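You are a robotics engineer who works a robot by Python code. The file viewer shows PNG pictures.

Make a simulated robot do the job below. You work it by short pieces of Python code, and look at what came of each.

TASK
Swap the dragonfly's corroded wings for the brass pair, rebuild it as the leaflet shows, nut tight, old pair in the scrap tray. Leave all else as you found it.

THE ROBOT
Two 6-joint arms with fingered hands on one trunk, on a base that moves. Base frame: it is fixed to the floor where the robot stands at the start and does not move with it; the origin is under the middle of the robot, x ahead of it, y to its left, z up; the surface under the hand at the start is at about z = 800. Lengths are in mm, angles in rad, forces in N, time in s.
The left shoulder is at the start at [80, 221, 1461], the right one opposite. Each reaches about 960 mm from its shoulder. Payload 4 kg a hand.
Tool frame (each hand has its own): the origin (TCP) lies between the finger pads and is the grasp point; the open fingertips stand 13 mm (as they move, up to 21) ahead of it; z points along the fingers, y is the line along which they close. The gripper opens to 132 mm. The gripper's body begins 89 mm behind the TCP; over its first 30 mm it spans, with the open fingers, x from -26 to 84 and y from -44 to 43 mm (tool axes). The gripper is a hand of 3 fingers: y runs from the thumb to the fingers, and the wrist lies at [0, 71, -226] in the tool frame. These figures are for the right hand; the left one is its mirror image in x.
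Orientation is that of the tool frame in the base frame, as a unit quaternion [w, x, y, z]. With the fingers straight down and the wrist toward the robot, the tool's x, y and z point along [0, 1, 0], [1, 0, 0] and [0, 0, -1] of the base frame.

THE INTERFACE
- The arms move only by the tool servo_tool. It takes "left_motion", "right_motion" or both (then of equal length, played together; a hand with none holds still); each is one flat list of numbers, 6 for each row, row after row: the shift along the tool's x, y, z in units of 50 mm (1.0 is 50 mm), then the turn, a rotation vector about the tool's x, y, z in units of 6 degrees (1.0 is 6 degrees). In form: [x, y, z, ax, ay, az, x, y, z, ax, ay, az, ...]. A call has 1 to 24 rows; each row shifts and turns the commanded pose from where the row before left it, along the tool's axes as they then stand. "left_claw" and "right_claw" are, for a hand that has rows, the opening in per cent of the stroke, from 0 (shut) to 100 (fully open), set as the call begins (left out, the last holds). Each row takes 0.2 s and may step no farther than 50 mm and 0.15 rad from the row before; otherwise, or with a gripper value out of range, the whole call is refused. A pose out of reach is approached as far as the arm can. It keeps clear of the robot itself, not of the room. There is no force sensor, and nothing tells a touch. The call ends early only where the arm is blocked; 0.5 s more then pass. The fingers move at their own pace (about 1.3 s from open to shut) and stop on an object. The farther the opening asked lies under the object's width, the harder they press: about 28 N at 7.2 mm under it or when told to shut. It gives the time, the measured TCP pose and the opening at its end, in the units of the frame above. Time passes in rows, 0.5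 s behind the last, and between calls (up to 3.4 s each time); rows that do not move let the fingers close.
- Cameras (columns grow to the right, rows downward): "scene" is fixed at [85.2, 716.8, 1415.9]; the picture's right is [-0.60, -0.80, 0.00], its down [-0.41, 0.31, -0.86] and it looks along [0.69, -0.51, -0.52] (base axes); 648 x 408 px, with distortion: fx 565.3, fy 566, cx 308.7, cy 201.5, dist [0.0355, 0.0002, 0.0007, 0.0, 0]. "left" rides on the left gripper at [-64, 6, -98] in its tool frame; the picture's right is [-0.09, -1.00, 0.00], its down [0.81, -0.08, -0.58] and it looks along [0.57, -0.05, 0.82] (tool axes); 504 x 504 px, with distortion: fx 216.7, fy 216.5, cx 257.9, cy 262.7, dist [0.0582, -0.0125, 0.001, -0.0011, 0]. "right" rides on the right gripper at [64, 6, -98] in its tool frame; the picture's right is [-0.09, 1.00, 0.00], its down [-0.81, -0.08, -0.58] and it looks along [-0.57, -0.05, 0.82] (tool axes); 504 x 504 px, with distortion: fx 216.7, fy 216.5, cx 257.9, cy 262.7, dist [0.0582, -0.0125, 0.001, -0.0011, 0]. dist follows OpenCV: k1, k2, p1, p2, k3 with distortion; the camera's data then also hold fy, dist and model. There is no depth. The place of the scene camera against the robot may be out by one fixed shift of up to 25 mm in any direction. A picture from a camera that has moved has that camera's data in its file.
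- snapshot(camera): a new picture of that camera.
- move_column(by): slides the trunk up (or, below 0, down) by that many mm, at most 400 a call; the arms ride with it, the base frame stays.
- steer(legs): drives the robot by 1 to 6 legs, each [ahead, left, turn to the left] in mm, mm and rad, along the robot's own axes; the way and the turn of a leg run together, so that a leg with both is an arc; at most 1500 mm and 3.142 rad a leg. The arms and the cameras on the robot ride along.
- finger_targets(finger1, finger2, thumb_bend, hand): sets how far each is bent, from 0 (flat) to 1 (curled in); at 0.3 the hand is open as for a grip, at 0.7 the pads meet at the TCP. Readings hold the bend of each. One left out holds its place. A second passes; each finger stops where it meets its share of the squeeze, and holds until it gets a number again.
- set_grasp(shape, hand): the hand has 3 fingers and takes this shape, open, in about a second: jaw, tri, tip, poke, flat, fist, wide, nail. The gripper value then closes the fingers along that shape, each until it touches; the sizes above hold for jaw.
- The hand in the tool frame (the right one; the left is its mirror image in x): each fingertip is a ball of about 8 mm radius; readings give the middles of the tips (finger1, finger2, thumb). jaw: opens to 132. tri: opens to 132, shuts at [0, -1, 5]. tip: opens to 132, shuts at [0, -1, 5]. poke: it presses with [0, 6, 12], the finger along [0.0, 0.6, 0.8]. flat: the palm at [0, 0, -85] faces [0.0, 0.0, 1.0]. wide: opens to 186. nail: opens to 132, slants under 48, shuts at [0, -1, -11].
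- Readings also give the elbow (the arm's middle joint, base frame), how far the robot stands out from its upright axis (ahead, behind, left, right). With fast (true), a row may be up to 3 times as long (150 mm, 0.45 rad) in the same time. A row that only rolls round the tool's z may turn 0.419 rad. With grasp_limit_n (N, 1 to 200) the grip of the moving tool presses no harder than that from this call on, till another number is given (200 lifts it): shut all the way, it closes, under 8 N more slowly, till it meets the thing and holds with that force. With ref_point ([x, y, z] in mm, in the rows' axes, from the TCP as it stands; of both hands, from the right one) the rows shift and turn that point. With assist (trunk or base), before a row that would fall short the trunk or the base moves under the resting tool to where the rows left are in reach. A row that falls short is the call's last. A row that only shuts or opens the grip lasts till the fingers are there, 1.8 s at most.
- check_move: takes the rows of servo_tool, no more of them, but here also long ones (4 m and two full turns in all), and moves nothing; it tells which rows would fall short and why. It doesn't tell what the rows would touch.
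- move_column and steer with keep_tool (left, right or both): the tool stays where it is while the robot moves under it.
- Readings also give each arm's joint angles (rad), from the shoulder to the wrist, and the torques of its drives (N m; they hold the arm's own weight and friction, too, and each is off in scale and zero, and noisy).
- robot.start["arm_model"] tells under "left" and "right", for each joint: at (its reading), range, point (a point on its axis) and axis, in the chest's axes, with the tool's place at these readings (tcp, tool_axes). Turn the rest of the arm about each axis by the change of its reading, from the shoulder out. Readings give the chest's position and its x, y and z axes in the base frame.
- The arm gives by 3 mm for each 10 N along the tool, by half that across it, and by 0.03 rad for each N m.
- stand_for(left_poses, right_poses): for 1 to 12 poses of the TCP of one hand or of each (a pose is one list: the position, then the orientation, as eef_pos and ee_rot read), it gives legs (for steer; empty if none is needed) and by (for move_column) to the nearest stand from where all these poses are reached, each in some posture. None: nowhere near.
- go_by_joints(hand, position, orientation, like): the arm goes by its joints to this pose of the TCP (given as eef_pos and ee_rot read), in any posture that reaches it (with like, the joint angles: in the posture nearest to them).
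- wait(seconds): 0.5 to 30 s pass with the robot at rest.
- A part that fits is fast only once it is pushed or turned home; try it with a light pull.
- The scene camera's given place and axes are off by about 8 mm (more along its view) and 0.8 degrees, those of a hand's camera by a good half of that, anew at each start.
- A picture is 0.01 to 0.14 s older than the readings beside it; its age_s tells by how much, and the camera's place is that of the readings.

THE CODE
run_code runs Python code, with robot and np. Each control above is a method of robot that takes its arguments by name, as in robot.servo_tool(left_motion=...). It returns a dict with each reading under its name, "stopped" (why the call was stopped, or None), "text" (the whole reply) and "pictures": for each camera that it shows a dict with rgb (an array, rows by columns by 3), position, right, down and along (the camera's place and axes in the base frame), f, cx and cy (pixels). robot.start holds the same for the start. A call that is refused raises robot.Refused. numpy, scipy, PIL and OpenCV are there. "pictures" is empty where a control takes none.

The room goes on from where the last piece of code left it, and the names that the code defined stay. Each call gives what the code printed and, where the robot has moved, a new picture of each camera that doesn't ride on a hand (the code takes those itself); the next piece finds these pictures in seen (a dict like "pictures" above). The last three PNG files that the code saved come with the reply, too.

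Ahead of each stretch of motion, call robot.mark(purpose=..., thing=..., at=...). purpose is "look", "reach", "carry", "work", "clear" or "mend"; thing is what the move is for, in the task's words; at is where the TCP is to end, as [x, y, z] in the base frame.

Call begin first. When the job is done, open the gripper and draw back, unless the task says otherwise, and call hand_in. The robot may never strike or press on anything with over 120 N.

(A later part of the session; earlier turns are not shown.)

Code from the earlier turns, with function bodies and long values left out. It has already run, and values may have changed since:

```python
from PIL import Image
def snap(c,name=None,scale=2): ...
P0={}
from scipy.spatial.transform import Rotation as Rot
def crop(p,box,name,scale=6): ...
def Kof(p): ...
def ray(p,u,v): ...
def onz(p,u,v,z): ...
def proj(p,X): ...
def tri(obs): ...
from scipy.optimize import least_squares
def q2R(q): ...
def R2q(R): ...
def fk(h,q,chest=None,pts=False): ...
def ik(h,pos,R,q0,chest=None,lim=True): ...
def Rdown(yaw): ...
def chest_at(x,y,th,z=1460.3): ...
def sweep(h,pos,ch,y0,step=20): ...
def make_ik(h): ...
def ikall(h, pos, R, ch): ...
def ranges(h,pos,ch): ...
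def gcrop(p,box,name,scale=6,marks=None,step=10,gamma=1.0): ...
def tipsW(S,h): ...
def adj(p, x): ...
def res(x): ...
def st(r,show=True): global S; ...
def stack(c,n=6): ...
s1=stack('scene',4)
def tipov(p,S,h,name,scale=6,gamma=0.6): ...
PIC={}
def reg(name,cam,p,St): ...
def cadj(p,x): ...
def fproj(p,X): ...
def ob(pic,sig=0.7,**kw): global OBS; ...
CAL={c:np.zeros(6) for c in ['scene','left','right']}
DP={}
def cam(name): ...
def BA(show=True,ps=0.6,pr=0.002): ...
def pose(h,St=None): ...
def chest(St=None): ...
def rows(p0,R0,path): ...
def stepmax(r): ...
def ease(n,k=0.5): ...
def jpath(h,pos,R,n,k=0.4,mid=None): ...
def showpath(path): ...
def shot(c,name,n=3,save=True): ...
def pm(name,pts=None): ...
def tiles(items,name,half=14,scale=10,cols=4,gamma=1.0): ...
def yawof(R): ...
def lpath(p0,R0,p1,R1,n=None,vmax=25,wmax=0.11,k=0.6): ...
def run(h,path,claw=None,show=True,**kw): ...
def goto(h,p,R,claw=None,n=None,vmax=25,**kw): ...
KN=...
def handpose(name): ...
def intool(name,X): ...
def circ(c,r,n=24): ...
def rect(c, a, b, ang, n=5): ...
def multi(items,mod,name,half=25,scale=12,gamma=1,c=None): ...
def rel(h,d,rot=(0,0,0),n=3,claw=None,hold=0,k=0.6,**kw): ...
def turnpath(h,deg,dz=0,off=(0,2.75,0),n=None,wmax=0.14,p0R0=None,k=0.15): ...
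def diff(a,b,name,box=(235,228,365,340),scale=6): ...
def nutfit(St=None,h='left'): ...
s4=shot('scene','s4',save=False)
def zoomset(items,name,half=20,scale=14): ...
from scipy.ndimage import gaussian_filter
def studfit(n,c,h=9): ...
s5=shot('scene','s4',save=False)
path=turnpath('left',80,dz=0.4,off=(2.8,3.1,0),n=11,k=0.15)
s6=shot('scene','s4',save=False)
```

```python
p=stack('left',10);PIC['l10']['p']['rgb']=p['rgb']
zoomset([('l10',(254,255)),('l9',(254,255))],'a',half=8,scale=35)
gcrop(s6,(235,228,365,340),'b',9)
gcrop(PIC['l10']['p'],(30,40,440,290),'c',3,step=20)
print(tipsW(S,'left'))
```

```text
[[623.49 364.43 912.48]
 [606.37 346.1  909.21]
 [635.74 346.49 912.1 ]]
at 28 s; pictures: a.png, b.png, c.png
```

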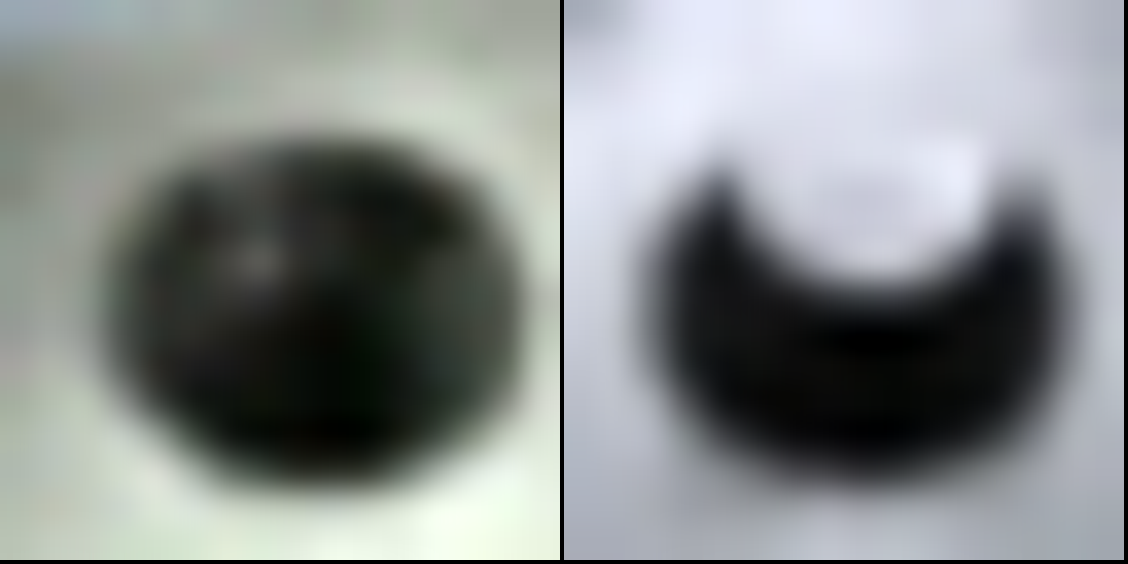

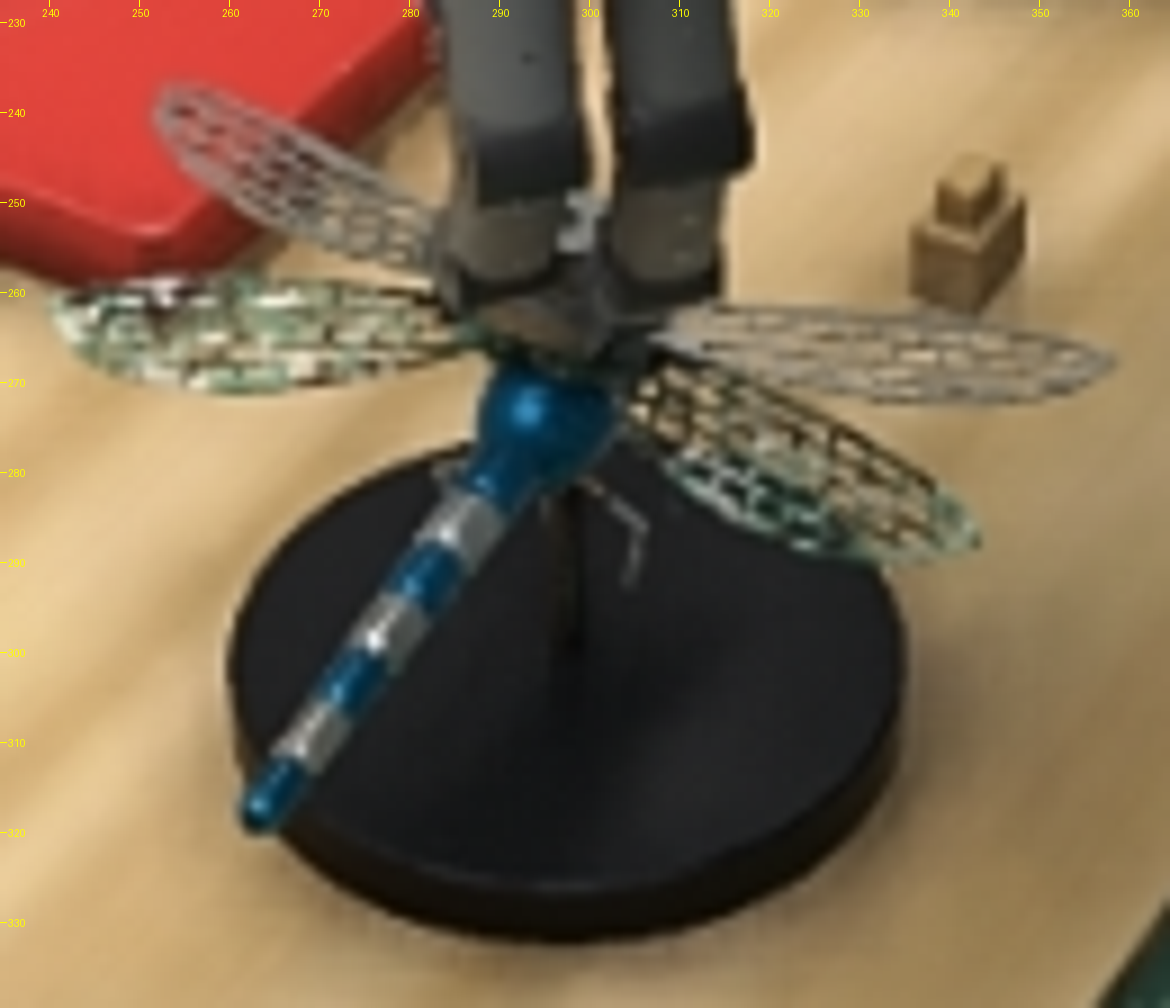

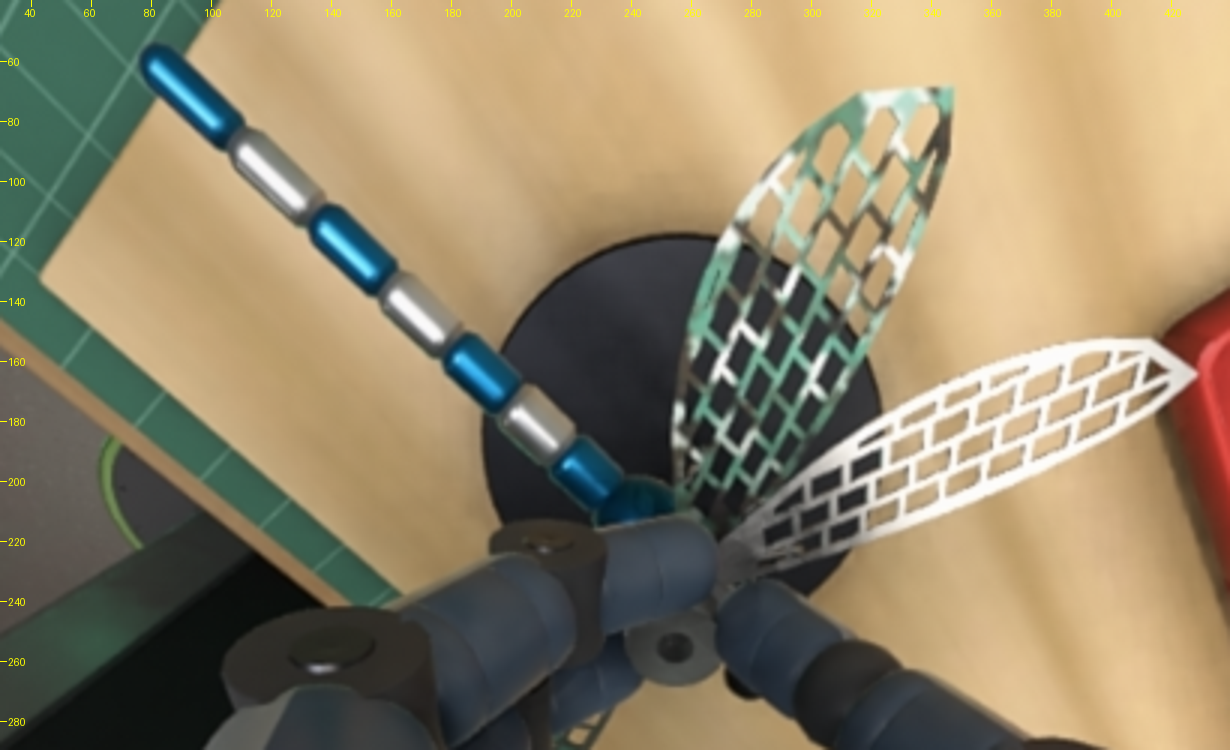

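```python
rel('left',[0,0,-2.2],n=2)
shot('left','l11',n=6,save=False)
s7=shot('scene','s4',save=False)
diff(s6,s7,'c')
diff(PIC['l10']['p'],PIC['l11']['p'],'b',box=(30,40,440,290),scale=3)
zoomset([('l10',(254,255)),('l11',(254,255))],'a',half=8,scale=35)
```

```text
t 28.9 None left [624.5 351.5 916.7] err [-0.32  0.09 -1.8 ] rot err [-0.07  0.09  0.  ] yaw 159.8 w 5.3 q [-0.503, 0.117, 0.0, 1.353, 0.234, -0.81, 2.779] tips [[-11.8, 5.7, 3.8], [11.3, 15.4, 7.3], [0.8, -12.0, 4.1]] tq [0.87, 9.0, 2.02, 5.35, 0.48, -0.88, 0.13]
at 29 s; pictures: scene, c.png, b.png, a.png
```

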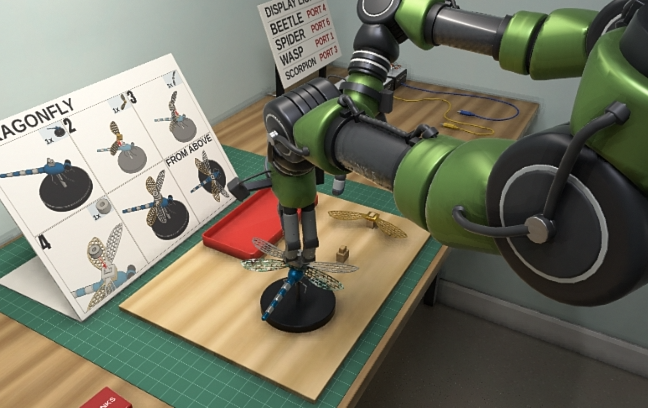

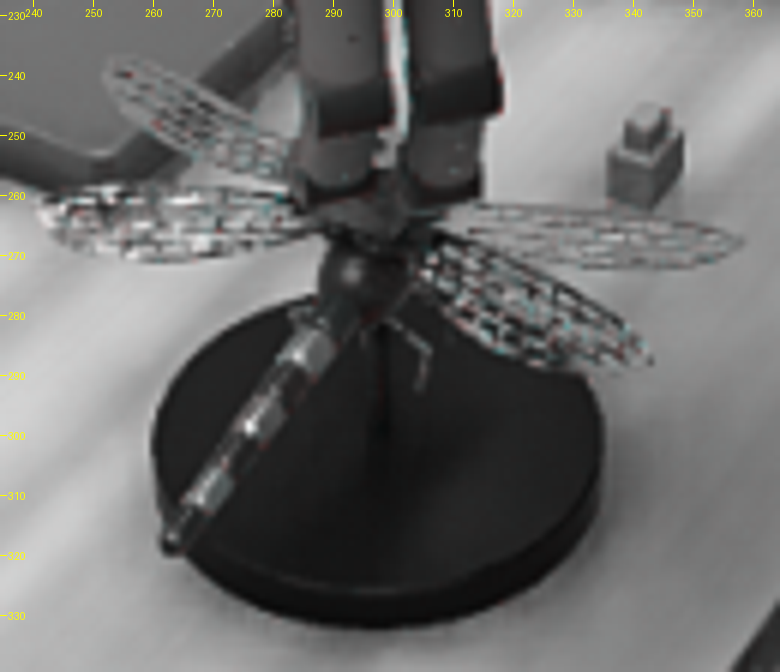

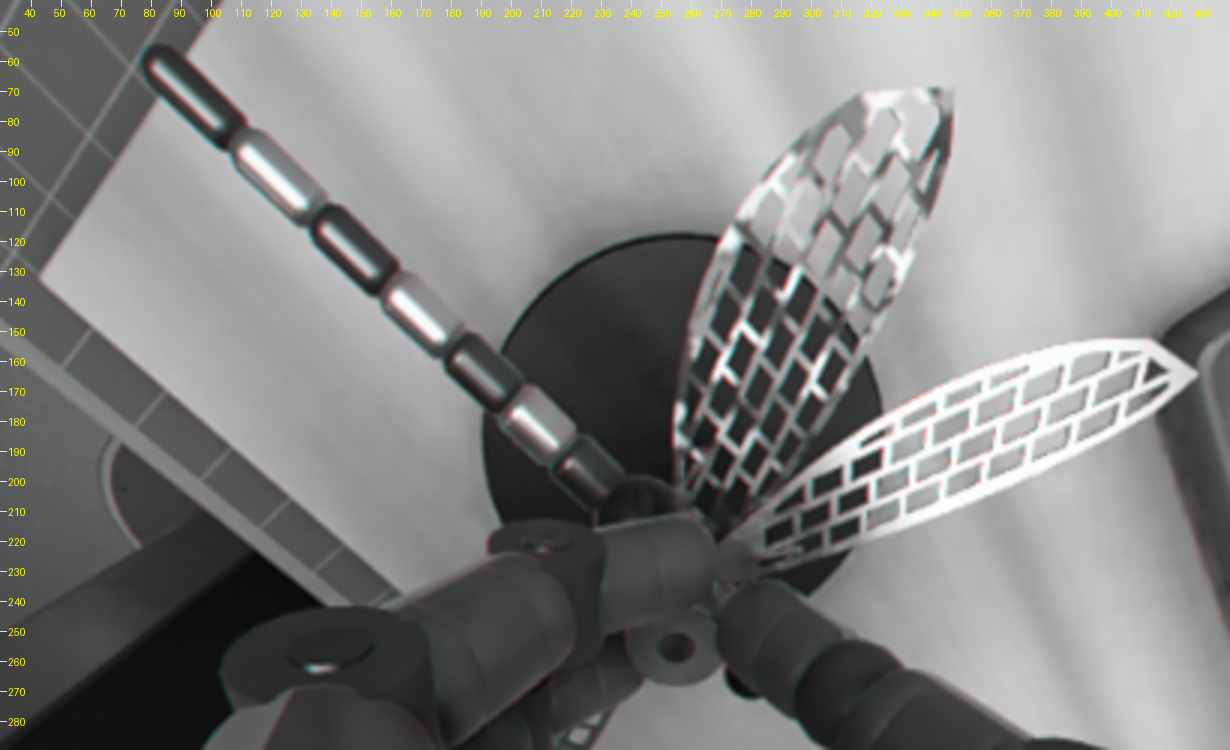

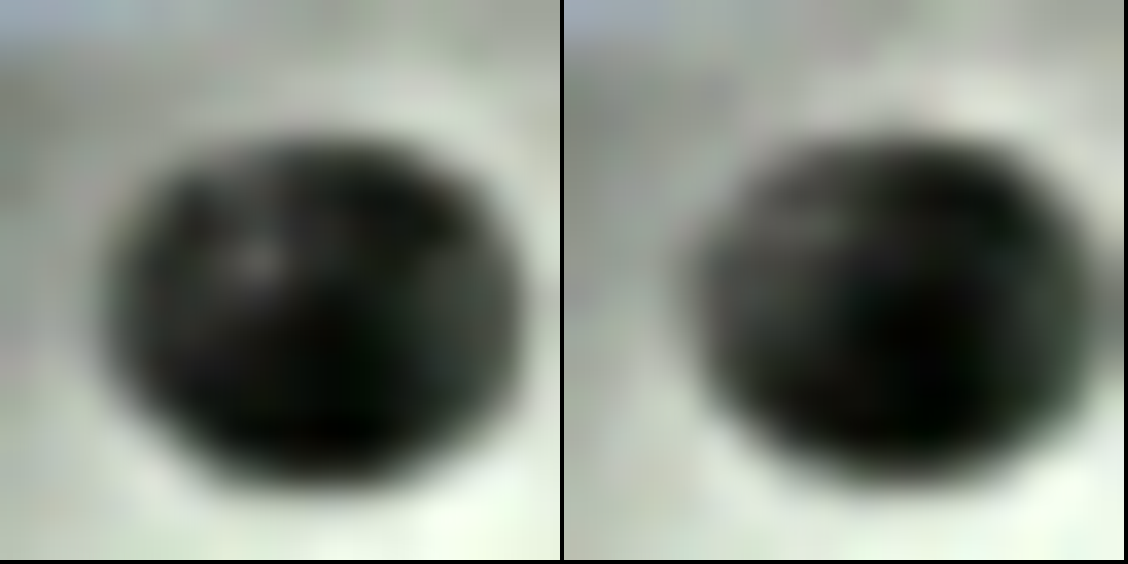

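```python
rel('left',[0,0,-2.5],n=2)
shot('left','l12',n=6,save=False)
s8=shot('scene','s4',save=False)
diff(s6,s8,'c')
diff(PIC['l10']['p'],PIC['l12']['p'],'b',box=(30,40,440,290),scale=3)
zoomset([('l10',(254,255)),('l12',(254,255))],'a',half=8,scale=35)
```

```text
t 29.5 None left [623.8 351.2 916.8] err [-0.73 -0.31 -2.4 ] rot err [ 0.09  0.07 -0.  ] yaw 159.8 w 5.6 q [-0.503, 0.113, 0.0, 1.36, 0.232, -0.815, 2.782] tips [[-12.2, 7.7, 4.0], [11.3, 15.4, 7.3], [0.8, -12.0, 4.1]] tq [0.83, 9.04, 2.37, 7.39, 0.61, -0.42, 0.11]
at 30 s; pictures: scene, c.png, b.png, a.png
```

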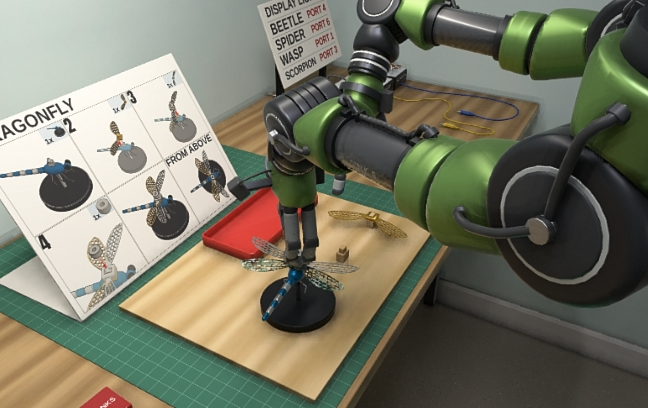

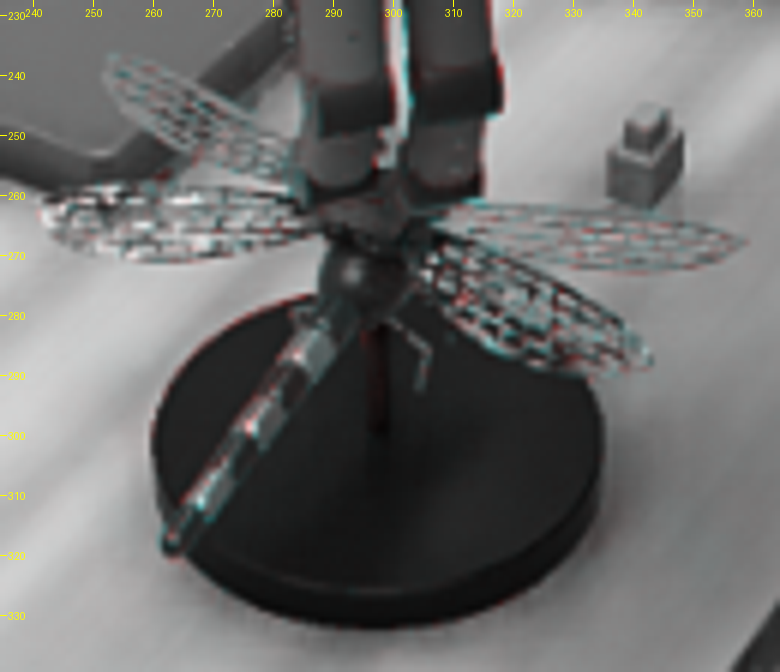

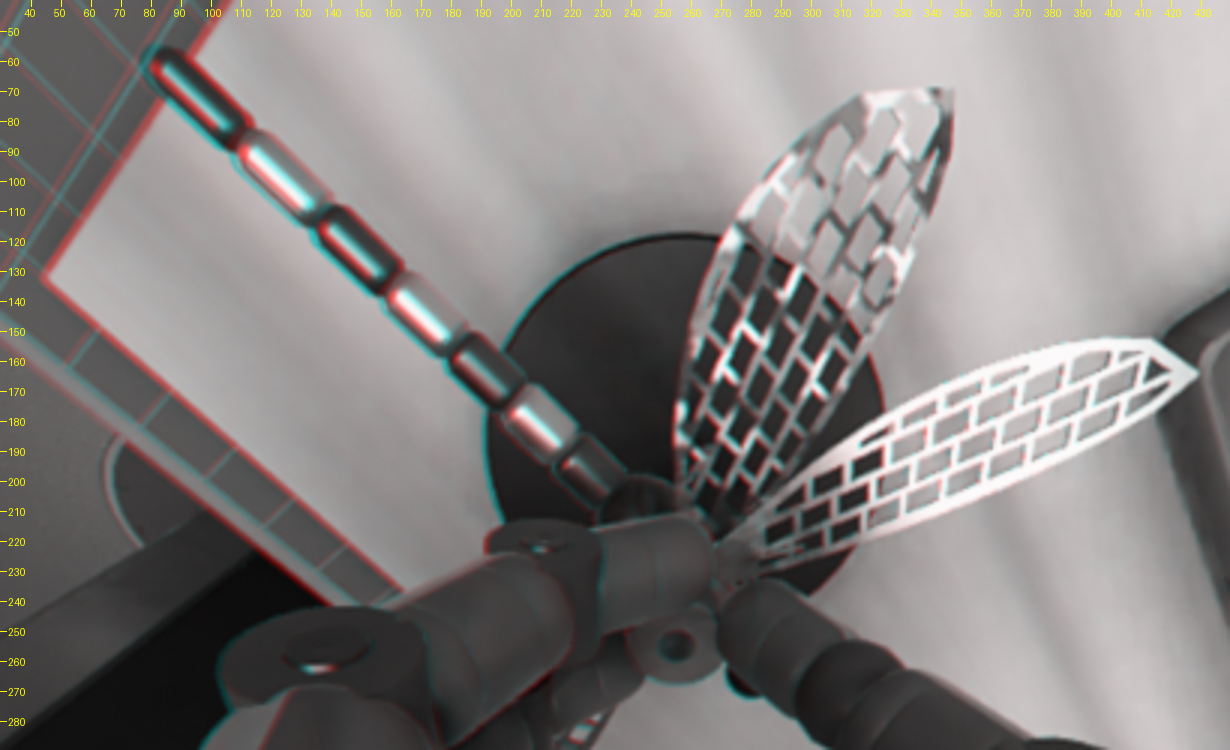

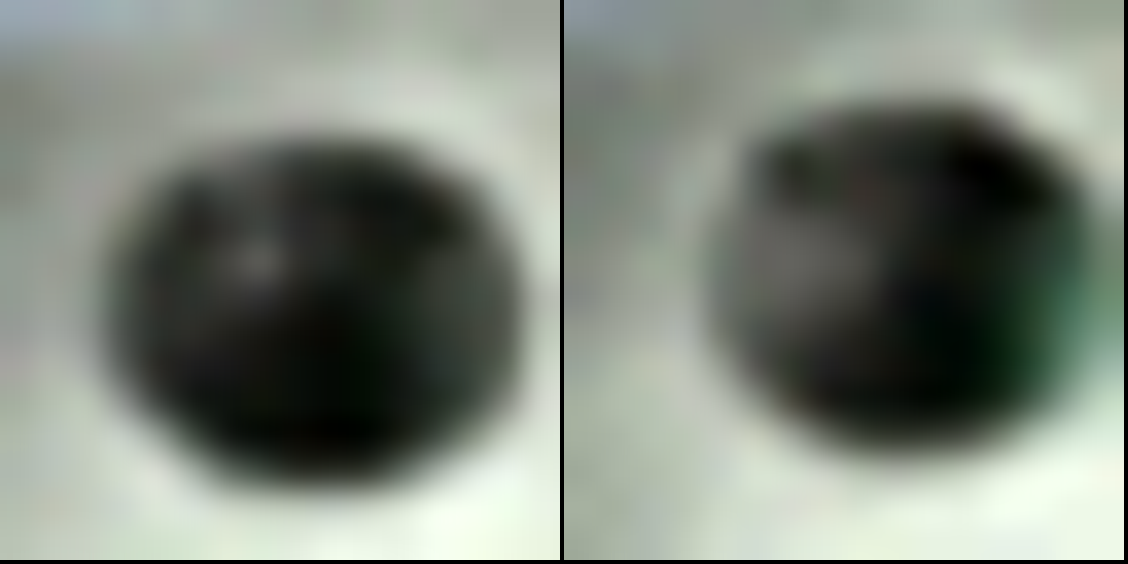

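```python
from scipy.ndimage import map_coordinates
def edgefit(c,p,modelf,x0,w=2.5,it=3,sel=None,dbg=None,minc=6):
    # modelf(x) -> (points Nx3, tangents Nx3); fits to the strongest edge along the normals
    g=gaussian_filter(p['rgb'].astype(float),(0.6,0.6,0));x=np.array(x0,float)
    for _ in range(it):
        P,Tn=modelf(x);a=fproj(c,P);b=fproj(c,P+0.1*Tn);t=b-a;t/=np.linalg.norm(t,axis=1)[:,None];n=np.stack([-t[:,1],t[:,0]],1)
        ss=np.arange(-w,w+.01,0.1);Q=a[:,None]+n[:,None]*ss[None,:,None]
        prof=np.stack([map_coordinates(g[...,k],[Q[...,1],Q[...,0]],order=3,mode='nearest') for k in range(3)],2)
        d=np.linalg.norm(np.gradient(prof,0.1,axis=1),axis=2);j=d.argmax(1);ok=(j>0)&(j<len(ss)-1)&(d.max(1)>minc)
        if sel is not None: ok&=sel(P,a)
        E=a+n*ss[j][:,None]
        o=least_squares(lambda x:((fproj(c,modelf(x)[0])-E)*n).sum(1)[ok],x,loss='cauchy',f_scale=0.3);x=o.x
    if dbg:
        lo=a.min(0).astype(int)-10;hi=a.max(0).astype(int)+10;gcrop(p,(lo[0],lo[1],hi[0],hi[1]),dbg,max(2,int(900/(hi-lo).max())),E[ok])
    return x,ok.sum(),np.median(np.abs(o.fun))
def arc(c,r,a0,a1,n=40):
    t=np.radians(np.linspace(a0,a1,n));return np.array(c)+r*np.stack([np.cos(t),np.sin(t),0*t],1),np.stack([-np.sin(t),np.cos(t),0*t],1)
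def discm(x,r=55,zt=823.4,zb=811.4):
    A=arc([x[0],x[1],zb],r,70,220);B=arc([x[0],x[1],zt],r,-115,50)
    return np.r_[A[0],B[0]],np.r_[A[1],B[1]]
cs=cam('s')
print(edgefit(cs,s1,lambda x:discm(x[:2],x[2],x[3],x[4]),[616.4,349.9,55,823.4,811.4],dbg='a'))
print(edgefit(cs,s1,lambda x:discm([616.4,349.9],x[0],x[1]),[55,823.4]))
for im in [s1,s4,s5,s6,s8]: print(edgefit(cs,im,discm,[619,349],w=3.5))
def rollrows(deg,n):
    t=np.r_[0,ease(n,0.3)];return [v for d in np.diff(t)*deg for v in [0,0,0,0,0,float(-d/6)]]
robot.mark(purpose='work',thing="the dragonfly's nut",at=[623,349,924])
r=[0]*6+[2.9/50,2.9/50,-4/50,0,0,0]+rollrows(-335,20)+[0,-2.75/50,0,0,0,0]
print(stepmax(r))
st(robot.servo_tool(left_motion=r,left_claw=30))
shot('left','l13')
s9=shot('scene','s4',save=False);print(edgefit(cs,s9,discm,[619,349],w=3.5))
```

```text
(array([ 231.55,  623.58,   14.17, 1249.94, 1246.9 ]), np.int64(74), np.float64(0.0934294788727139))
(array([ 54.06, 827.9 ]), np.int64(76), np.float64(0.3730944731129716))
(array([618.05, 349.24]), np.int64(77), np.float64(0.41141377991161127))
(array([620.45, 346.03]), np.int64(75), np.float64(0.3279702829645327))
(array([622.25, 347.  ]), np.int64(75), np.float64(0.6170403503741433))
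(array([621.99, 347.72]), np.int64(76), np.float64(0.5042149963613161))
(array([621.44, 347.36]), np.int64(77), np.float64(0.6164774924899838))
(np.float64(5.728874234961001), np.float64(0.33575553319084456))
t 35.8 stopped None base [156.3, 175.2, 0.408] chest [159.6, 180.0, 1583.4]
left [623.3, 348.9, 923.2] yaw -175.2 z [-0.01, -0.005, -1.0] w 39.4 jaw q [-0.578, 0.11, 0.0, 1.382, -0.213, -0.826, -2.8]
right [696.6, 168.3, 957.3] yaw -66.8 z [-0.0, 0.002, -1.0] w 131.8 jaw q [0.183, 0.093, 0.0, 1.503, 0.693, -1.702, 1.452]
(array([621.88, 347.83]), np.int64(76), np.float64(0.524677875122139))
at 36 s; pictures: scene, a.png, l13.png
```

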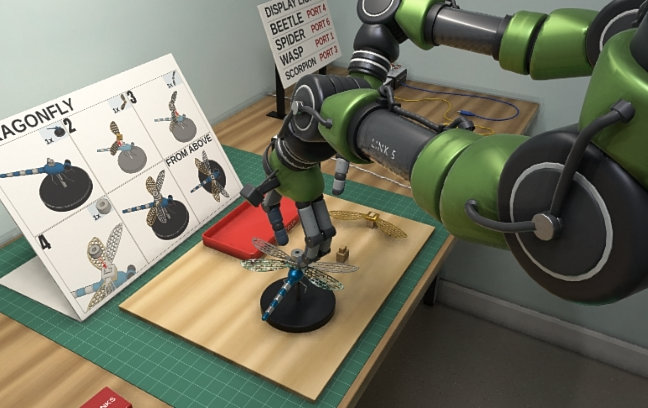

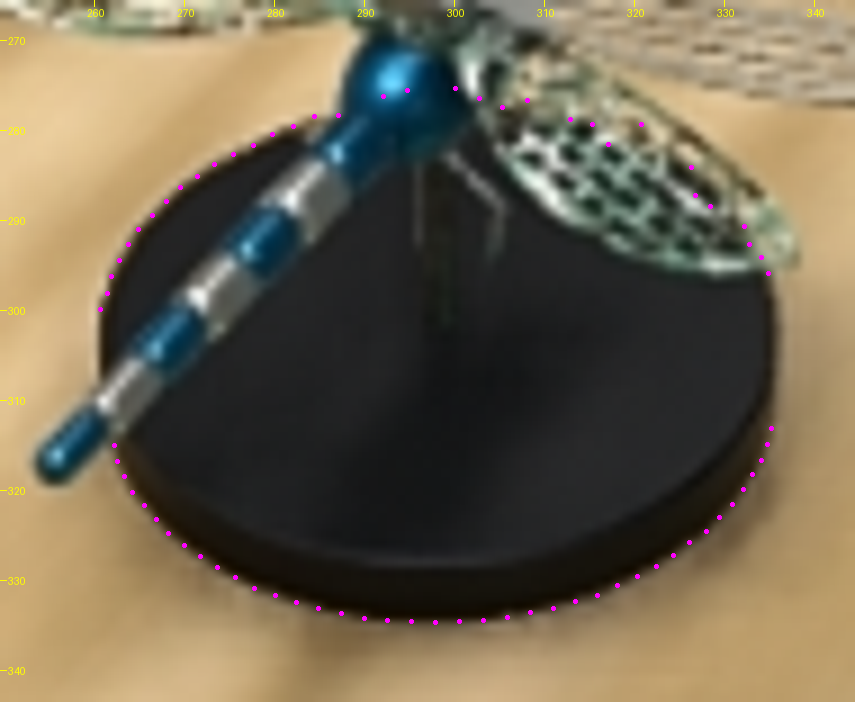

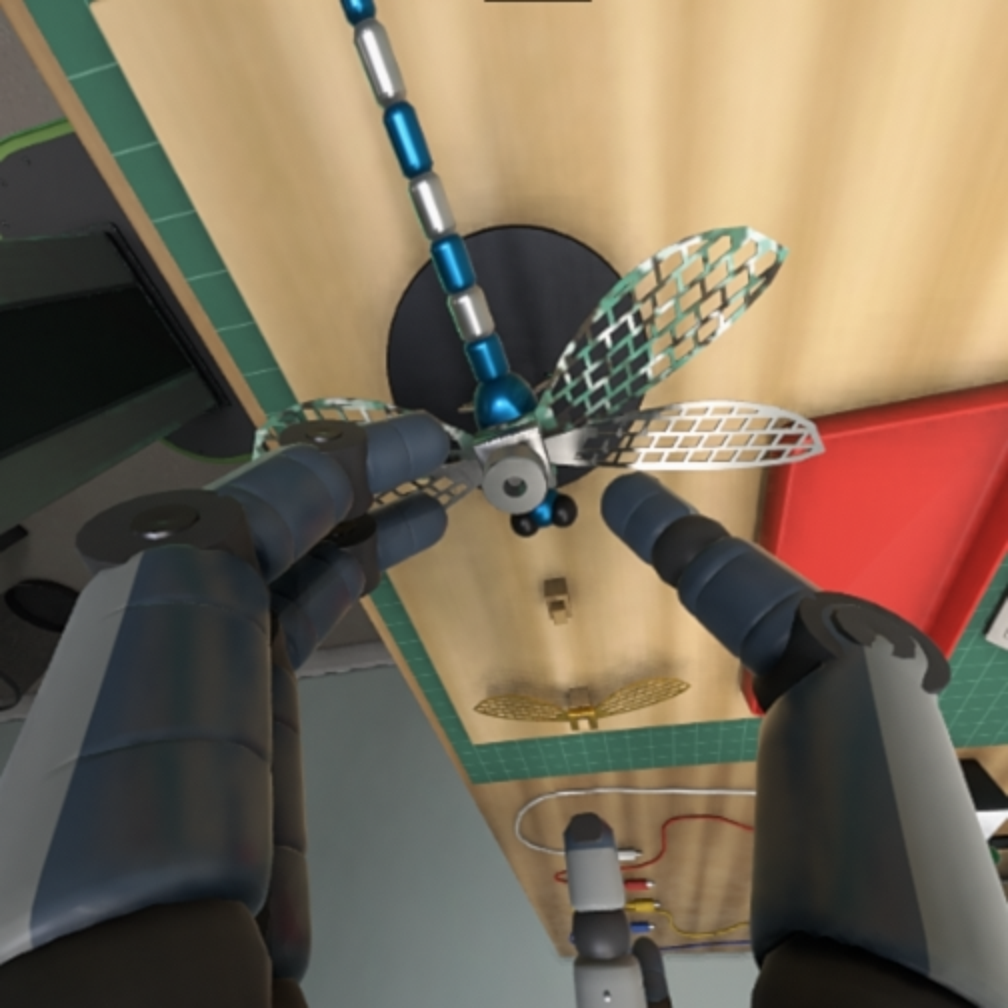

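```python
def toolcam(h):
    n='l2' if h=='left' else 'r2'
    d=PIC[n];p,R=pose(h,d['S']);R=Rot.from_matrix(R).as_matrix();a=cadj(d['p'],CAL[h]);q=dict(a)
    q['position']=R.T@(a['position']-p)
    for k in ('right','down','along'): q[k]=R.T@a[k]
    return q
TC={h:toolcam(h) for h in ['left','right']}
for h in TC: print({k:TC[h][k].round(3).tolist() for k in ('position','right','down','along')})
def nutm(x,r=8.4):
    return arc(x[:3],r,0,350,36)
def holem(x,r=3.25): return arc(x[:3],r,-100,100,20)
def both(x):
    A=nutm(x);B=holem(x);return np.r_[A[0],B[0]],np.r_[A[1],B[1]]
for n,z in [('l3',31.7),('l4',2.3),('l5',2.0),('l13',9.6)]:
    pp=PIC[n]['p'];uv={'l3':(261.6,226.1),'l4':(255.3,251.5),'l5':(255.3,251.9),'l13':(256.8,243.5)}[n]
    X=onz(TC['left'],*uv,z)
    print(n,X,edgefit(TC['left'],pp,lambda x:nutm([x[0],x[1],z],x[2]),[X[0],X[1],8.4],w=1.8),edgefit(TC['left'],pp,nutm,X,w=1.8,dbg='a'))
print(studfit('l13',(257,243)))
print(onz(TC['left'],256.01,251.49,2.0),onz(TC['left'],254,255.5,2.0))
```

```text
{'position': [-59.482, 8.127, -93.288], 'right': [-0.101, -0.995, 0.003], 'down': [0.813, -0.084, -0.575], 'along': [0.573, -0.056, 0.818]}
{'position': [63.723, 4.302, -97.306], 'right': [-0.095, 0.995, 0.002], 'down': [-0.818, -0.077, -0.57], 'along': [-0.567, -0.055, 0.822]}
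l3 [-0.25  0.09 31.7 ] (array([ 0.  , -0.06,  8.74]), np.int64(33), np.float64(0.11171535287054617)) (array([-2.32,  0.26, 26.83]), np.int64(33), np.float64(0.1117152009288457))
l4 [0.5  3.64 2.3 ] (array([0.58, 3.61, 8.82]), np.int64(35), np.float64(0.2234122843371875)) (array([-2.26,  3.83, -2.21]), np.int64(35), np.float64(0.22341213867935353))
l5 [0.56 3.63 2.  ] (array([0.53, 3.61, 8.92]), np.int64(35), np.float64(0.2477468269019139)) (array([-2.97,  3.87, -3.56]), np.int64(35), np.float64(0.24774692042189853))
l13 [-0.14  2.97  9.6 ] (array([-0.3 ,  2.89,  8.66]), np.int64(36), np.float64(0.2372872926033539)) (array([-2.09,  3.05,  6.49]), np.int64(36), np.float64(0.2372872915199799))
(array([256.7 , 243.11,   5.91,   0.17,  -3.53,   3.31]), np.float64(9.934398614561934))
[0.27 3.29 2.  ] [2.85 4.1  2.  ]
at 36 s; pictures: a.png
```

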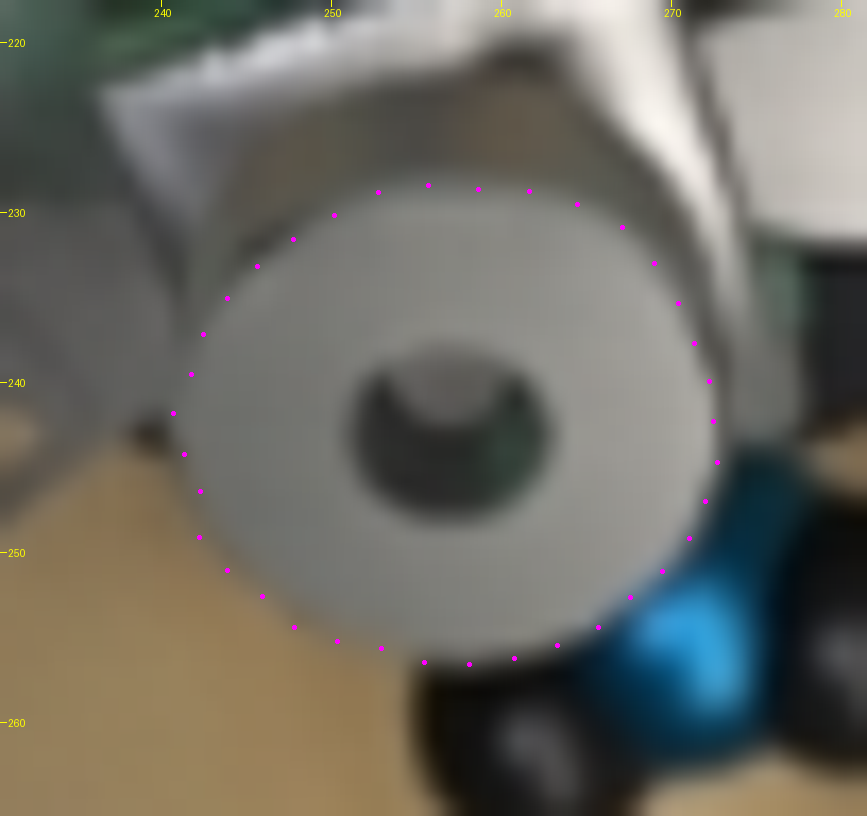

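```python
for n,d in PIC.items():
    h=d['cam']
    if h=='scene': continue
    p,R=pose(h,d['S']);R=Rot.from_matrix(R).as_matrix();a=d['p']
    pf,Rf=fk(h,d['S'][h+'_joint angles'],chest(d['S']))
    print(n,'cam in tool',R.T@(a['position']-p),(R.T@a['along']).round(4).tolist(),'cam',a['position'],'tcp',p,'fk-tcp',pf-p)
r=robot.snapshot(camera='left');print({k:v for k,v in r.items() if k not in('pictures','text')}.keys(),r['text'][:300])
```

```text
r0 cam in tool [ 65.     6.47 -96.98] [-0.5726, -0.0545, 0.818] cam [ 686.1   31.9 1132. ] tcp [ 679.9  -33.1 1035. ] fk-tcp [-2.85 -1.94  1.97]
l0 cam in tool [-63.21   5.16 -97.14] [0.5742, -0.0535, 0.8169] cam [ 536.1  621.7 1130.8] tcp [ 530.8  684.5 1033.4] fk-tcp [-4.72 -2.87  2.63]
r1 cam in tool [ 63.32   6.02 -96.58] [-0.5733, -0.0518, 0.8177] cam [ 773.6  481.6 1236.9] tcp [ 793.3  421.  1140.4] fk-tcp [-2.25 -3.87  1.94]
l1 cam in tool [-63.8    6.79 -98.33] [0.5737, -0.0529, 0.8173] cam [ 401.8  963.8 1236.8] tcp [ 369.8 1019.1 1138.3] fk-tcp [-3.08 -3.45  4.14]
l2 cam in tool [-64.81   6.96 -97.99] [0.5716, -0.0532, 0.8188] cam [ 577.   396.  1109.4] tcp [ 616.1  343.5 1011.6] fk-tcp [-2.43 -2.99  2.13]
r2 cam in tool [ 63.79   5.14 -96.58] [-0.5709, -0.0552, 0.8192] cam [ 757.9  187.3 1031.8] tcp [697.2 167.1 935.2] fk-tcp [-1.55 -2.09  2.07]
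l3 cam in tool [-64.27   5.83 -97.2 ] [0.5728, -0.0537, 0.8179] cam [ 605.4  413.3 1041.5] tcp [616.6 349.9 944.2] fk-tcp [-2.05 -1.6   2.44]
l4 cam in tool [-63.66   6.88 -97.5 ] [0.5729, -0.0546, 0.8178] cam [ 607.1  414.6 1012.9] tcp [619.3 351.9 915.3] fk-tcp [-1.11 -3.06  2.14]
l5 cam in tool [-63.08   7.14 -98.6 ] [0.5728, -0.058, 0.8177] cam [ 606.5  414.4 1012.1] tcp [618.9 352.3 913.4] fk-tcp [-2.22 -3.34  3.99]
l6 cam in tool [-63.56   5.84 -97.05] [0.5729, -0.0522, 0.818] cam [ 607.9  414.6 1010.7] tcp [618.6 351.9 913.5] fk-tcp [-1.26 -1.58  2.82]
l7 cam in tool [-64.11   6.72 -98.24] [0.5722, -0.0533, 0.8183] cam [ 586.3  409.1 1012.9] tcp [617.9 353.2 914.5] fk-tcp [-2.44 -0.37  1.86]
l8 cam in tool [-64.38   6.02 -98.99] [0.5733, -0.0537, 0.8175] cam [ 551.8  341.1 1013. ] tcp [615.9 351.6 914.2] fk-tcp [-3.41 -3.67  2.74]
l9 cam in tool [-63.24   5.96 -97.63] [0.5721, -0.0528, 0.8185] cam [ 686.7  337.4 1012.5] tcp [623.3 343.8 915. ] fk-tcp [-1.11 -2.49  0.34]
l10 cam in tool [-62.71   5.83 -97.02] [0.573, -0.0523, 0.8179] cam [ 642.   412.5 1013. ] tcp [624.8 351.4 916.3] fk-tcp [-0.58 -4.04  0.14]
l11 cam in tool [-62.64   5.98 -97.22] [0.5714, -0.0531, 0.8189] cam [ 641.7  412.7 1013.5] tcp [624.5 351.5 916.7] fk-tcp [-1.17 -3.83 -0.11]
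l12 cam in tool [-62.34   5.8  -98.84] [0.5721, -0.053, 0.8184] cam [ 641.2  411.9 1015.3] tcp [623.8 351.2 916.8] fk-tcp [-1.93 -3.2   0.17]
l13 cam in tool [-66.52   6.42 -96.8 ] [0.5721, -0.0554, 0.8183] cam [ 612.3  415.1 1019.8] tcp [623.3 348.9 923.2] fk-tcp [-2.02 -1.7   1.88]
dict_keys(['stopped', 'taken']) taken
at 36 s; pictures: none, as the robot has not moved
```

```python
def nomcam(h):
    ps=[];Rs=[]
    for n,d in PIC.items():
        if d['cam']!=h: continue
        p,R=pose(h,d['S']);a=d['p0'] if 'p0' in d else d['p']
        ps.append(R.T@(a['position']-p));Rs.append(R.T@np.stack([a['right'],a['down'],a['along']],1))
    return np.mean(ps,0),Rot.from_matrix(np.array(Rs)).mean().as_matrix()
NOM={h:nomcam(h) for h in ['left','right']};print(NOM['left'][0],NOM['right'][0])
NOM['left']=(np.array([-63.9,6.1,-97.7]),NOM['left'][1])
Mx=np.diag([-1.,1,1]);Bl=NOM['left'][1];NOM['right']=(Mx@NOM['left'][0],np.stack([-Mx@Bl[:,0],Mx@Bl[:,1],Mx@Bl[:,2]],1))
def fuse(name):
    # average the two noisy pose readings, and put the camera on its fixed mount
    d=PIC[name];h=d['cam']
    if h=='scene': return
    a=d.setdefault('p0',d['p']);p,R=pose(h,d['S']);t,B=NOM[h]
    Rc=Rot.from_matrix(np.stack([a['right'],a['down'],a['along']],1)@B.T).as_matrix();pc=a['position']-Rc@t
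    pm_=(p+pc)/2;Rm=Rot.from_matrix(np.array([R,Rc])).mean().as_matrix()
    q=dict(d['p']);q['position']=pm_+Rm@t;q['right'],q['down'],q['along']=(Rm@B).T;d['p']=q;d['pose']=(pm_,Rm)
for n in PIC: fuse(n)
def reg(name,cam,p,St):
    PIC[name]=dict(cam=cam,p=p,S={k:v for k,v in St.items() if k!='pictures'});fuse(name)
def toolcam(h):
    q=dict(P0[h]);q['position']=NOM[h][0];q['right'],q['down'],q['along']=NOM[h][1].T;return cadj(q,CAL[h])
def handpose(name):
    h=PIC[name]['cam'];a=toolcam(h);b=cam(name)
    A=np.stack([a['right'],a['down'],a['along']],1);B=np.stack([b['right'],b['down'],b['along']],1);Q=B@A.T
    return b['position']-Q@a['position'],Q
# fingertip constraints in the hand cameras, now in the fused frames
KN2=[]
for n,X,uv,sg in KN:
    if PIC[n]['cam']!='scene':
        h=PIC[n]['cam'];p,R=pose(h,PIC[n]['S']);pf,Rf=PIC[n]['pose'];X=pf+Rf@(R.T@(X-p))
    KN2.append((n,X,uv,sg))
KN=KN2
BA(ps=0.55,pr=0.0015);print({k:v[:3] for k,v in DP.items() if np.abs(v).sum()>0.01})
TC={h:toolcam(h) for h in ['left','right']}
print(onz(TC['left'],256.7,243.1,9),onz(TC['left'],256.01,251.49,1.0),onz(TC['left'],254,255.5,1.0))
rel('left',[0.5,-0.6,7.7],n=2,claw=18)
shot('left','l14',save=False);print(studfit('l14',(256,251)))
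st(robot.finger_targets(finger1=0.683,finger2=0.683,thumb_bend=0.683,hand='left'));print(S['left_fingertips'],S['left_bend'],S['left_joint torques'],nutfit())
shot('left','l15',save=False);print(studfit('l15',(256,251)))
zoomset([('l14',(256,251)),('l15',(256,251))],'a',half=45,scale=6)
```

```text
[-63.74   6.24 -97.75] [ 64.04   5.88 -96.72]
scene [-8.99 12.11 21.54] [-0.83  0.2   0.28] sd [1.82 2.01 1.31]
left [-2.19  1.35  6.63] [-0.1   0.18 -0.65] sd [0.41 0.35 0.5 ]
right [-0.91  0.7   0.03] [ 0.31  0.   -0.05] sd [0.7  0.51 0.6 ]
      bF [775.76 168.33 831.03] [0.6  0.7  1.19] s:0.3 r1:0.5 l2:0.0 r2:0.0 l3:0.0
      bN [632.26 108.11 829.95] [0.69 0.79 0.99] s:0.3 r0:0.3 r1:0.3 r2:0.2 l3:0.2
     bc1 [641.24  25.27 811.27] [0.66 0.87 0.85] s:0.1 r0:0.5 r1:0.4 l2:0.4 r2:0.2 l3:0.3
     bc2 [472.81 429.91 811.31] [0.82 0.55 0.88] s:1.2 r1:0.3 l3:0.0
     bc3 [785.54 560.62 811.3 ] [1.18 0.79 0.96] s:0.0 r1:0.1
    box1 [641.84 629.36 819.  ] [1.75 0.74 2.25] s:0.4 l0:1.4
    box2 [597.75 615.04 819.25] [1.53 0.67 2.21] s:0.2 l0:0.5
    bpeg [714.11 115.4  836.14] [0.62 0.83 1.26] s:0.1 r1:0.3 r2:0.1
    eyeF [634.61 323.47 883.64] [0.44 0.51 0.77] l2:0.1 r2:0.2 r1:0.4 l3:0.1 l4:0.2
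    eyeN [621.77 318.32 883.9 ] [0.42 0.51 0.74] s:0.3 r1:0.5 l2:0.3 r2:0.8 l3:0.4 l4:0.5
      hF [678.7  402.72 892.12] [0.91 0.54 1.58] s:0.7 r1:0.9 l2:0.8 l3:0.5
      hN [534.32 342.86 892.7 ] [0.58 0.59 0.92] s:0.2 r1:0.9 l2:0.6 r2:0.3 l3:0.4
    leaf [794.9  614.64 803.66] [2.62 0.86 2.39] s:0.4 l0:0.7
     mat [651.94 -66.39 802.61] [0.93 1.58 1.39] s:0.1 r0:0.3 l2:0.1 l3:0.1
     nut [616.19 349.76 912.12] [0.38 0.48 0.84] s:0.3 r1:0.3 l2:0.1 l3:0.2 l4:0.2
     peg [669.88 221.07 835.85] [0.53 0.6  0.82] s:0.3 l2:0.3 r2:0.3 r1:0.2 l3:0.3
    plug [ 869.17 -179.1   804.77] [2.66 3.27 2.93] s:0.2 r0:0.3 r1:0.4
      sF [703.38 362.41 898.98] [1.03 0.71 1.42] s:0.6 r1:0.3 l2:0.4 l3:0.1
      sN [546.45 296.39 898.97] [0.76 1.08 1.46] s:0.3 r1:0.3 l2:0.3
     tab [ 889.22 -656.07  800.25] [3.37 7.09 3.06] s:0.1 r0:0.4 r1:0.2 l3:0.0
    tail [575.48 446.55 880.78] [0.53 0.47 0.88] s:0.1 r1:0.8 l2:0.3
known [0.4, 0.6, 0.2, 2.3, 1.7, 0.6, 0.5, 0.4, 0.5, 0.7, 1.7, 1.3, 1.8, 0.9, 0.7, 0.5, 0.4, 0.3, 0.4, 2.4, 0.2, 0.4, 0.1, 0.6, 0.9, 2.0, 0.2]
{'r0': array([-0.09, -0.09, -0.06]), 'l0': array([-0.16,  0.02, -0.12]), 'r1': array([ 0.2 , -0.22, -0.17]), 'l2': array([0.18, 0.32, 0.66]), 'r2': array([ 0.05,  0.44, -0.22]), 'l3': array([-0.68, -0.25,  0.  ]), 'l4': array([0.23, 0.22, 0.05])}
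[-0.01  2.7   9.  ] [0.34 2.96 1.  ] [2.9  3.75 1.  ]
t 36.8 None left [624.  349.  914.8] err [ 0.14  0.58 -0.7 ] rot err [0. 0. 0.] yaw -175.2 w 23.5 q [-0.579, 0.115, 0.0, 1.353, -0.22, -0.805, -2.791] tips [[-12.0, 20.3, 5.0], [12.2, 18.9, 4.8], [0.4, -18.2, 3.5]] tq [1.79, 8.68, 2.5, 4.57, 0.14, 0.29, -0.16]
(array([255.84, 248.96,   6.17,   0.16,  -3.9 ,   3.52]), np.float64(9.600293203716959))
t 38.0 stopped None base [156.3, 175.2, 0.408] chest [158.8, 179.6, 1583.6]
left [622.7, 348.8, 915.6] yaw -175.2 z [-0.011, -0.003, -1.0] w 12.6 fingers q [-0.579, 0.115, 0.0, 1.353, -0.22, -0.806, -2.791]
right [696.3, 168.4, 957.4] yaw -66.8 z [-0.0, 0.002, -1.0] w 131.8 jaw q [0.183, 0.094, 0.0, 1.503, 0.693, -1.702, 1.452]
[[-11.8, 11.7, 6.2], [11.8, 11.0, 5.6], [0.6, -13.6, 5.3]] [0.67, 0.68, 0.68] [1.71, 10.54, 1.74, 5.77, -0.07, 0.72, -0.19] (array([-0.29,  1.65]), np.float64(15.27950759501384))
(array([257.74, 249.98,   6.09,   0.09,  -4.11,   3.65]), np.float64(11.002810308957308))
at 39 s; pictures: scene, a.png
```

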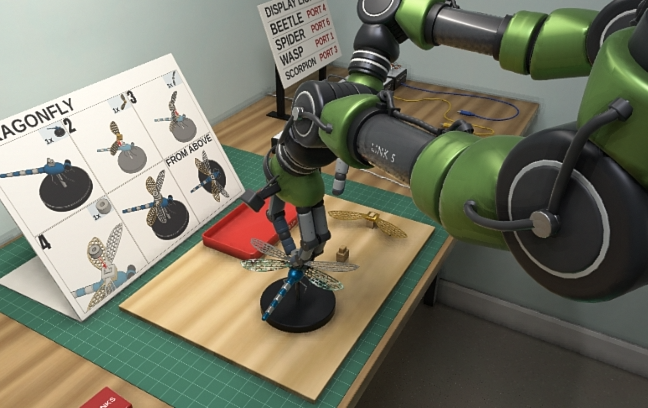

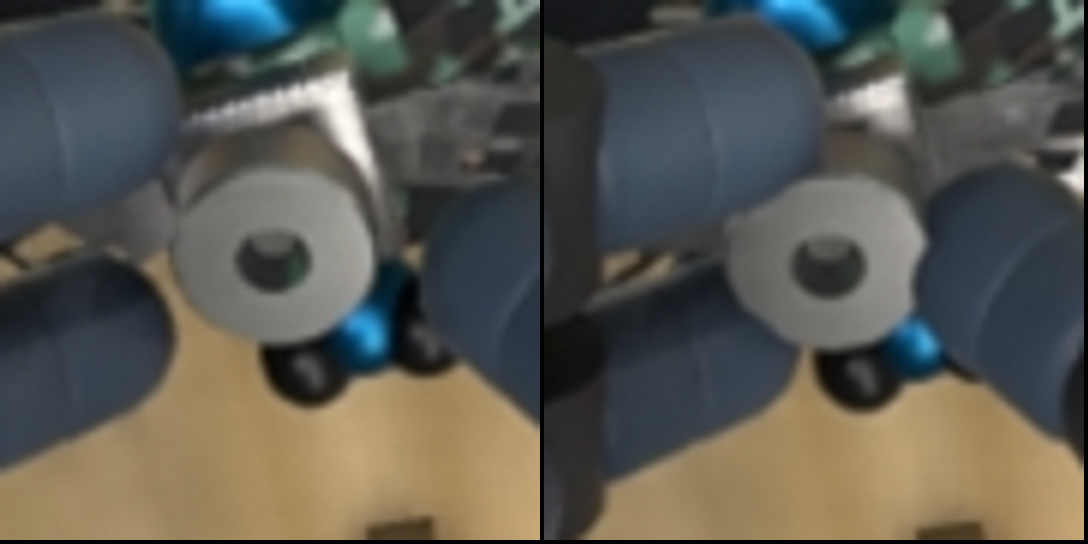

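```python
robot.mark(purpose='work',thing="the dragonfly's nut",at=[623,349,918])
path=turnpath('left',335,dz=2.6,off=(-0.3,2.4,0),n=44,k=0.08)
rr_=rows(*pose('left'),path);print(stepmax(rr_))
def runrows(h,r,**kw):
    st(robot.servo_tool(**{h+'_motion':r},**kw),False);p,R=pose(h)
    print('t',S['clock'],S['stopped'],p,'yaw %.1f'%yawof(R),'tips',S[h+'_fingertips'],'tq',S[h+'_joint torques'])
runrows('left',rr_[:6*24]);print(nutfit())
shot('left','l16',save=False);print(studfit('l16',(257,250)))
sa=shot('scene','s4',save=False);print(edgefit(cs,sa,discm,[621,348],w=3.5))
zoomset([('l15',(256,251)),('l16',(256,251))],'a',half=30,scale=9)
diff(s9,sa,'c')
```

```text
(np.float64(0.33955107255804406), np.float64(0.13818736143084073))
t 44.0 None [620.5 348.9 916.1] yaw 8.3 tips [[-12.2, 10.5, 4.0], [12.3, 8.4, 4.7], [-0.2, -16.3, 3.2]] tq [0.57, 13.13, 1.8, 2.66, 0.6, -2.45, 0.1]
(array([-0.8 , -0.48]), np.float64(15.828722927572173))
(array([ 261.88,  249.33,    4.75,  540.3 ,  427.79, -250.73]), np.float64(52.68004132895233))
(array([624.28, 346.49]), np.int64(79), np.float64(0.40132767960484483))
at 44 s; pictures: scene, a.png, c.png
```

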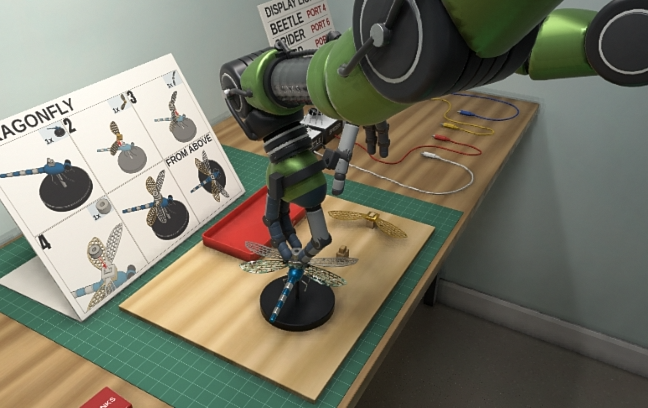

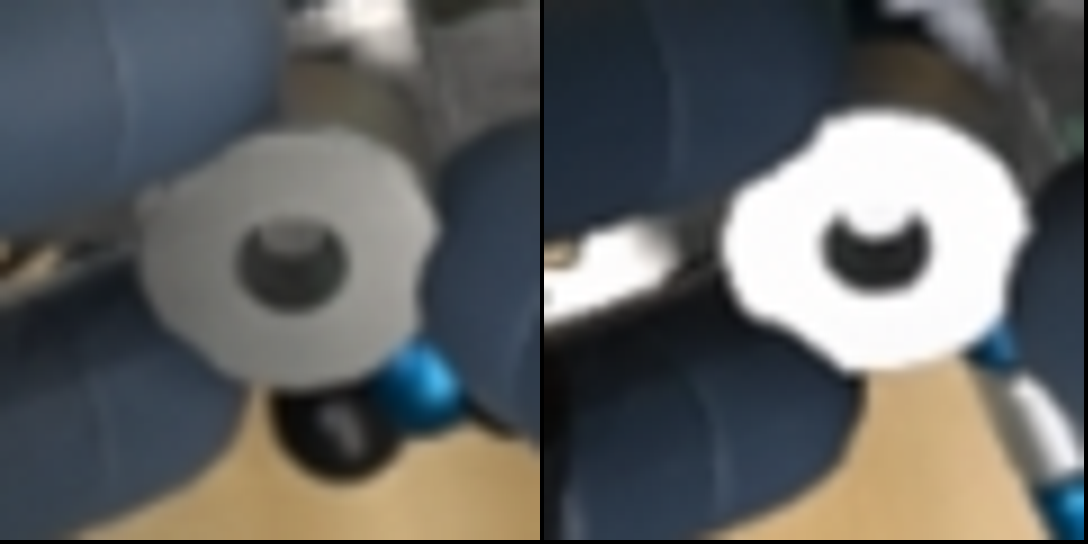

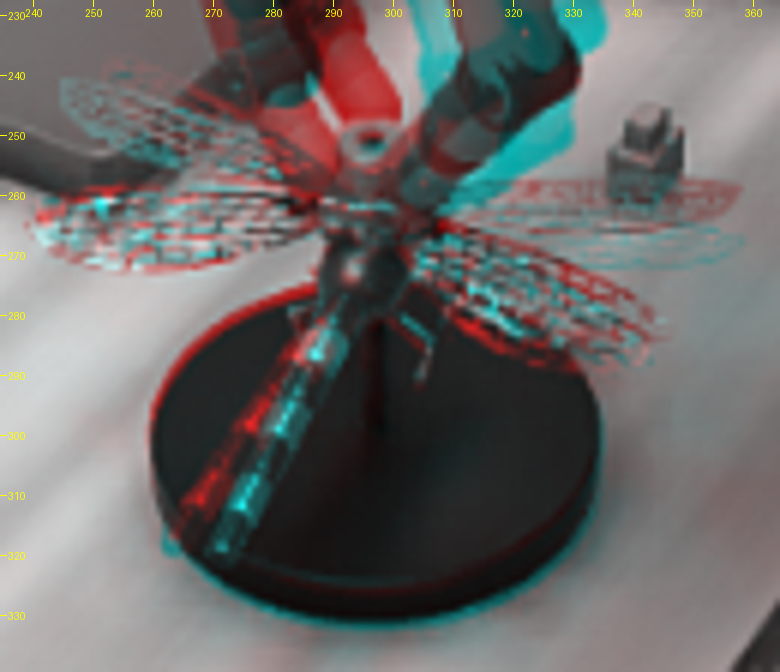

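```python
r2_=np.array(rr_[6*24:]).reshape(-1,6);r2_[:3,2]-=0.25/50
runrows('left',[float(x) for x in r2_.ravel()]);print(nutfit())
shot('left','l17',n=5,save=False)
sb=shot('scene','s4',save=False);print(edgefit(cs,sb,discm,[623,347],w=3.5))
zoomset([('l16',(256,251)),('l17',(256,251))],'a',half=30,scale=9)
diff(sa,sb,'c')
gcrop(PIC['l17']['p'],(30,40,440,290),'b',3,step=20)
```

```text
t 49.0 None [623.5 346.6 919.5] yaw 159.8 tips [[-11.9, 12.5, 4.6], [11.5, 7.4, 5.6], [-0.1, -15.7, 4.0]] tq [2.28, 10.81, 2.13, 7.88, -0.39, 0.87, -0.56]
(array([-2.39, -0.09]), np.float64(15.7782074258347))
(array([624.71, 346.82]), np.int64(77), np.float64(0.41511430696924123))
at 49 s; pictures: scene, a.png, c.png, b.png
```

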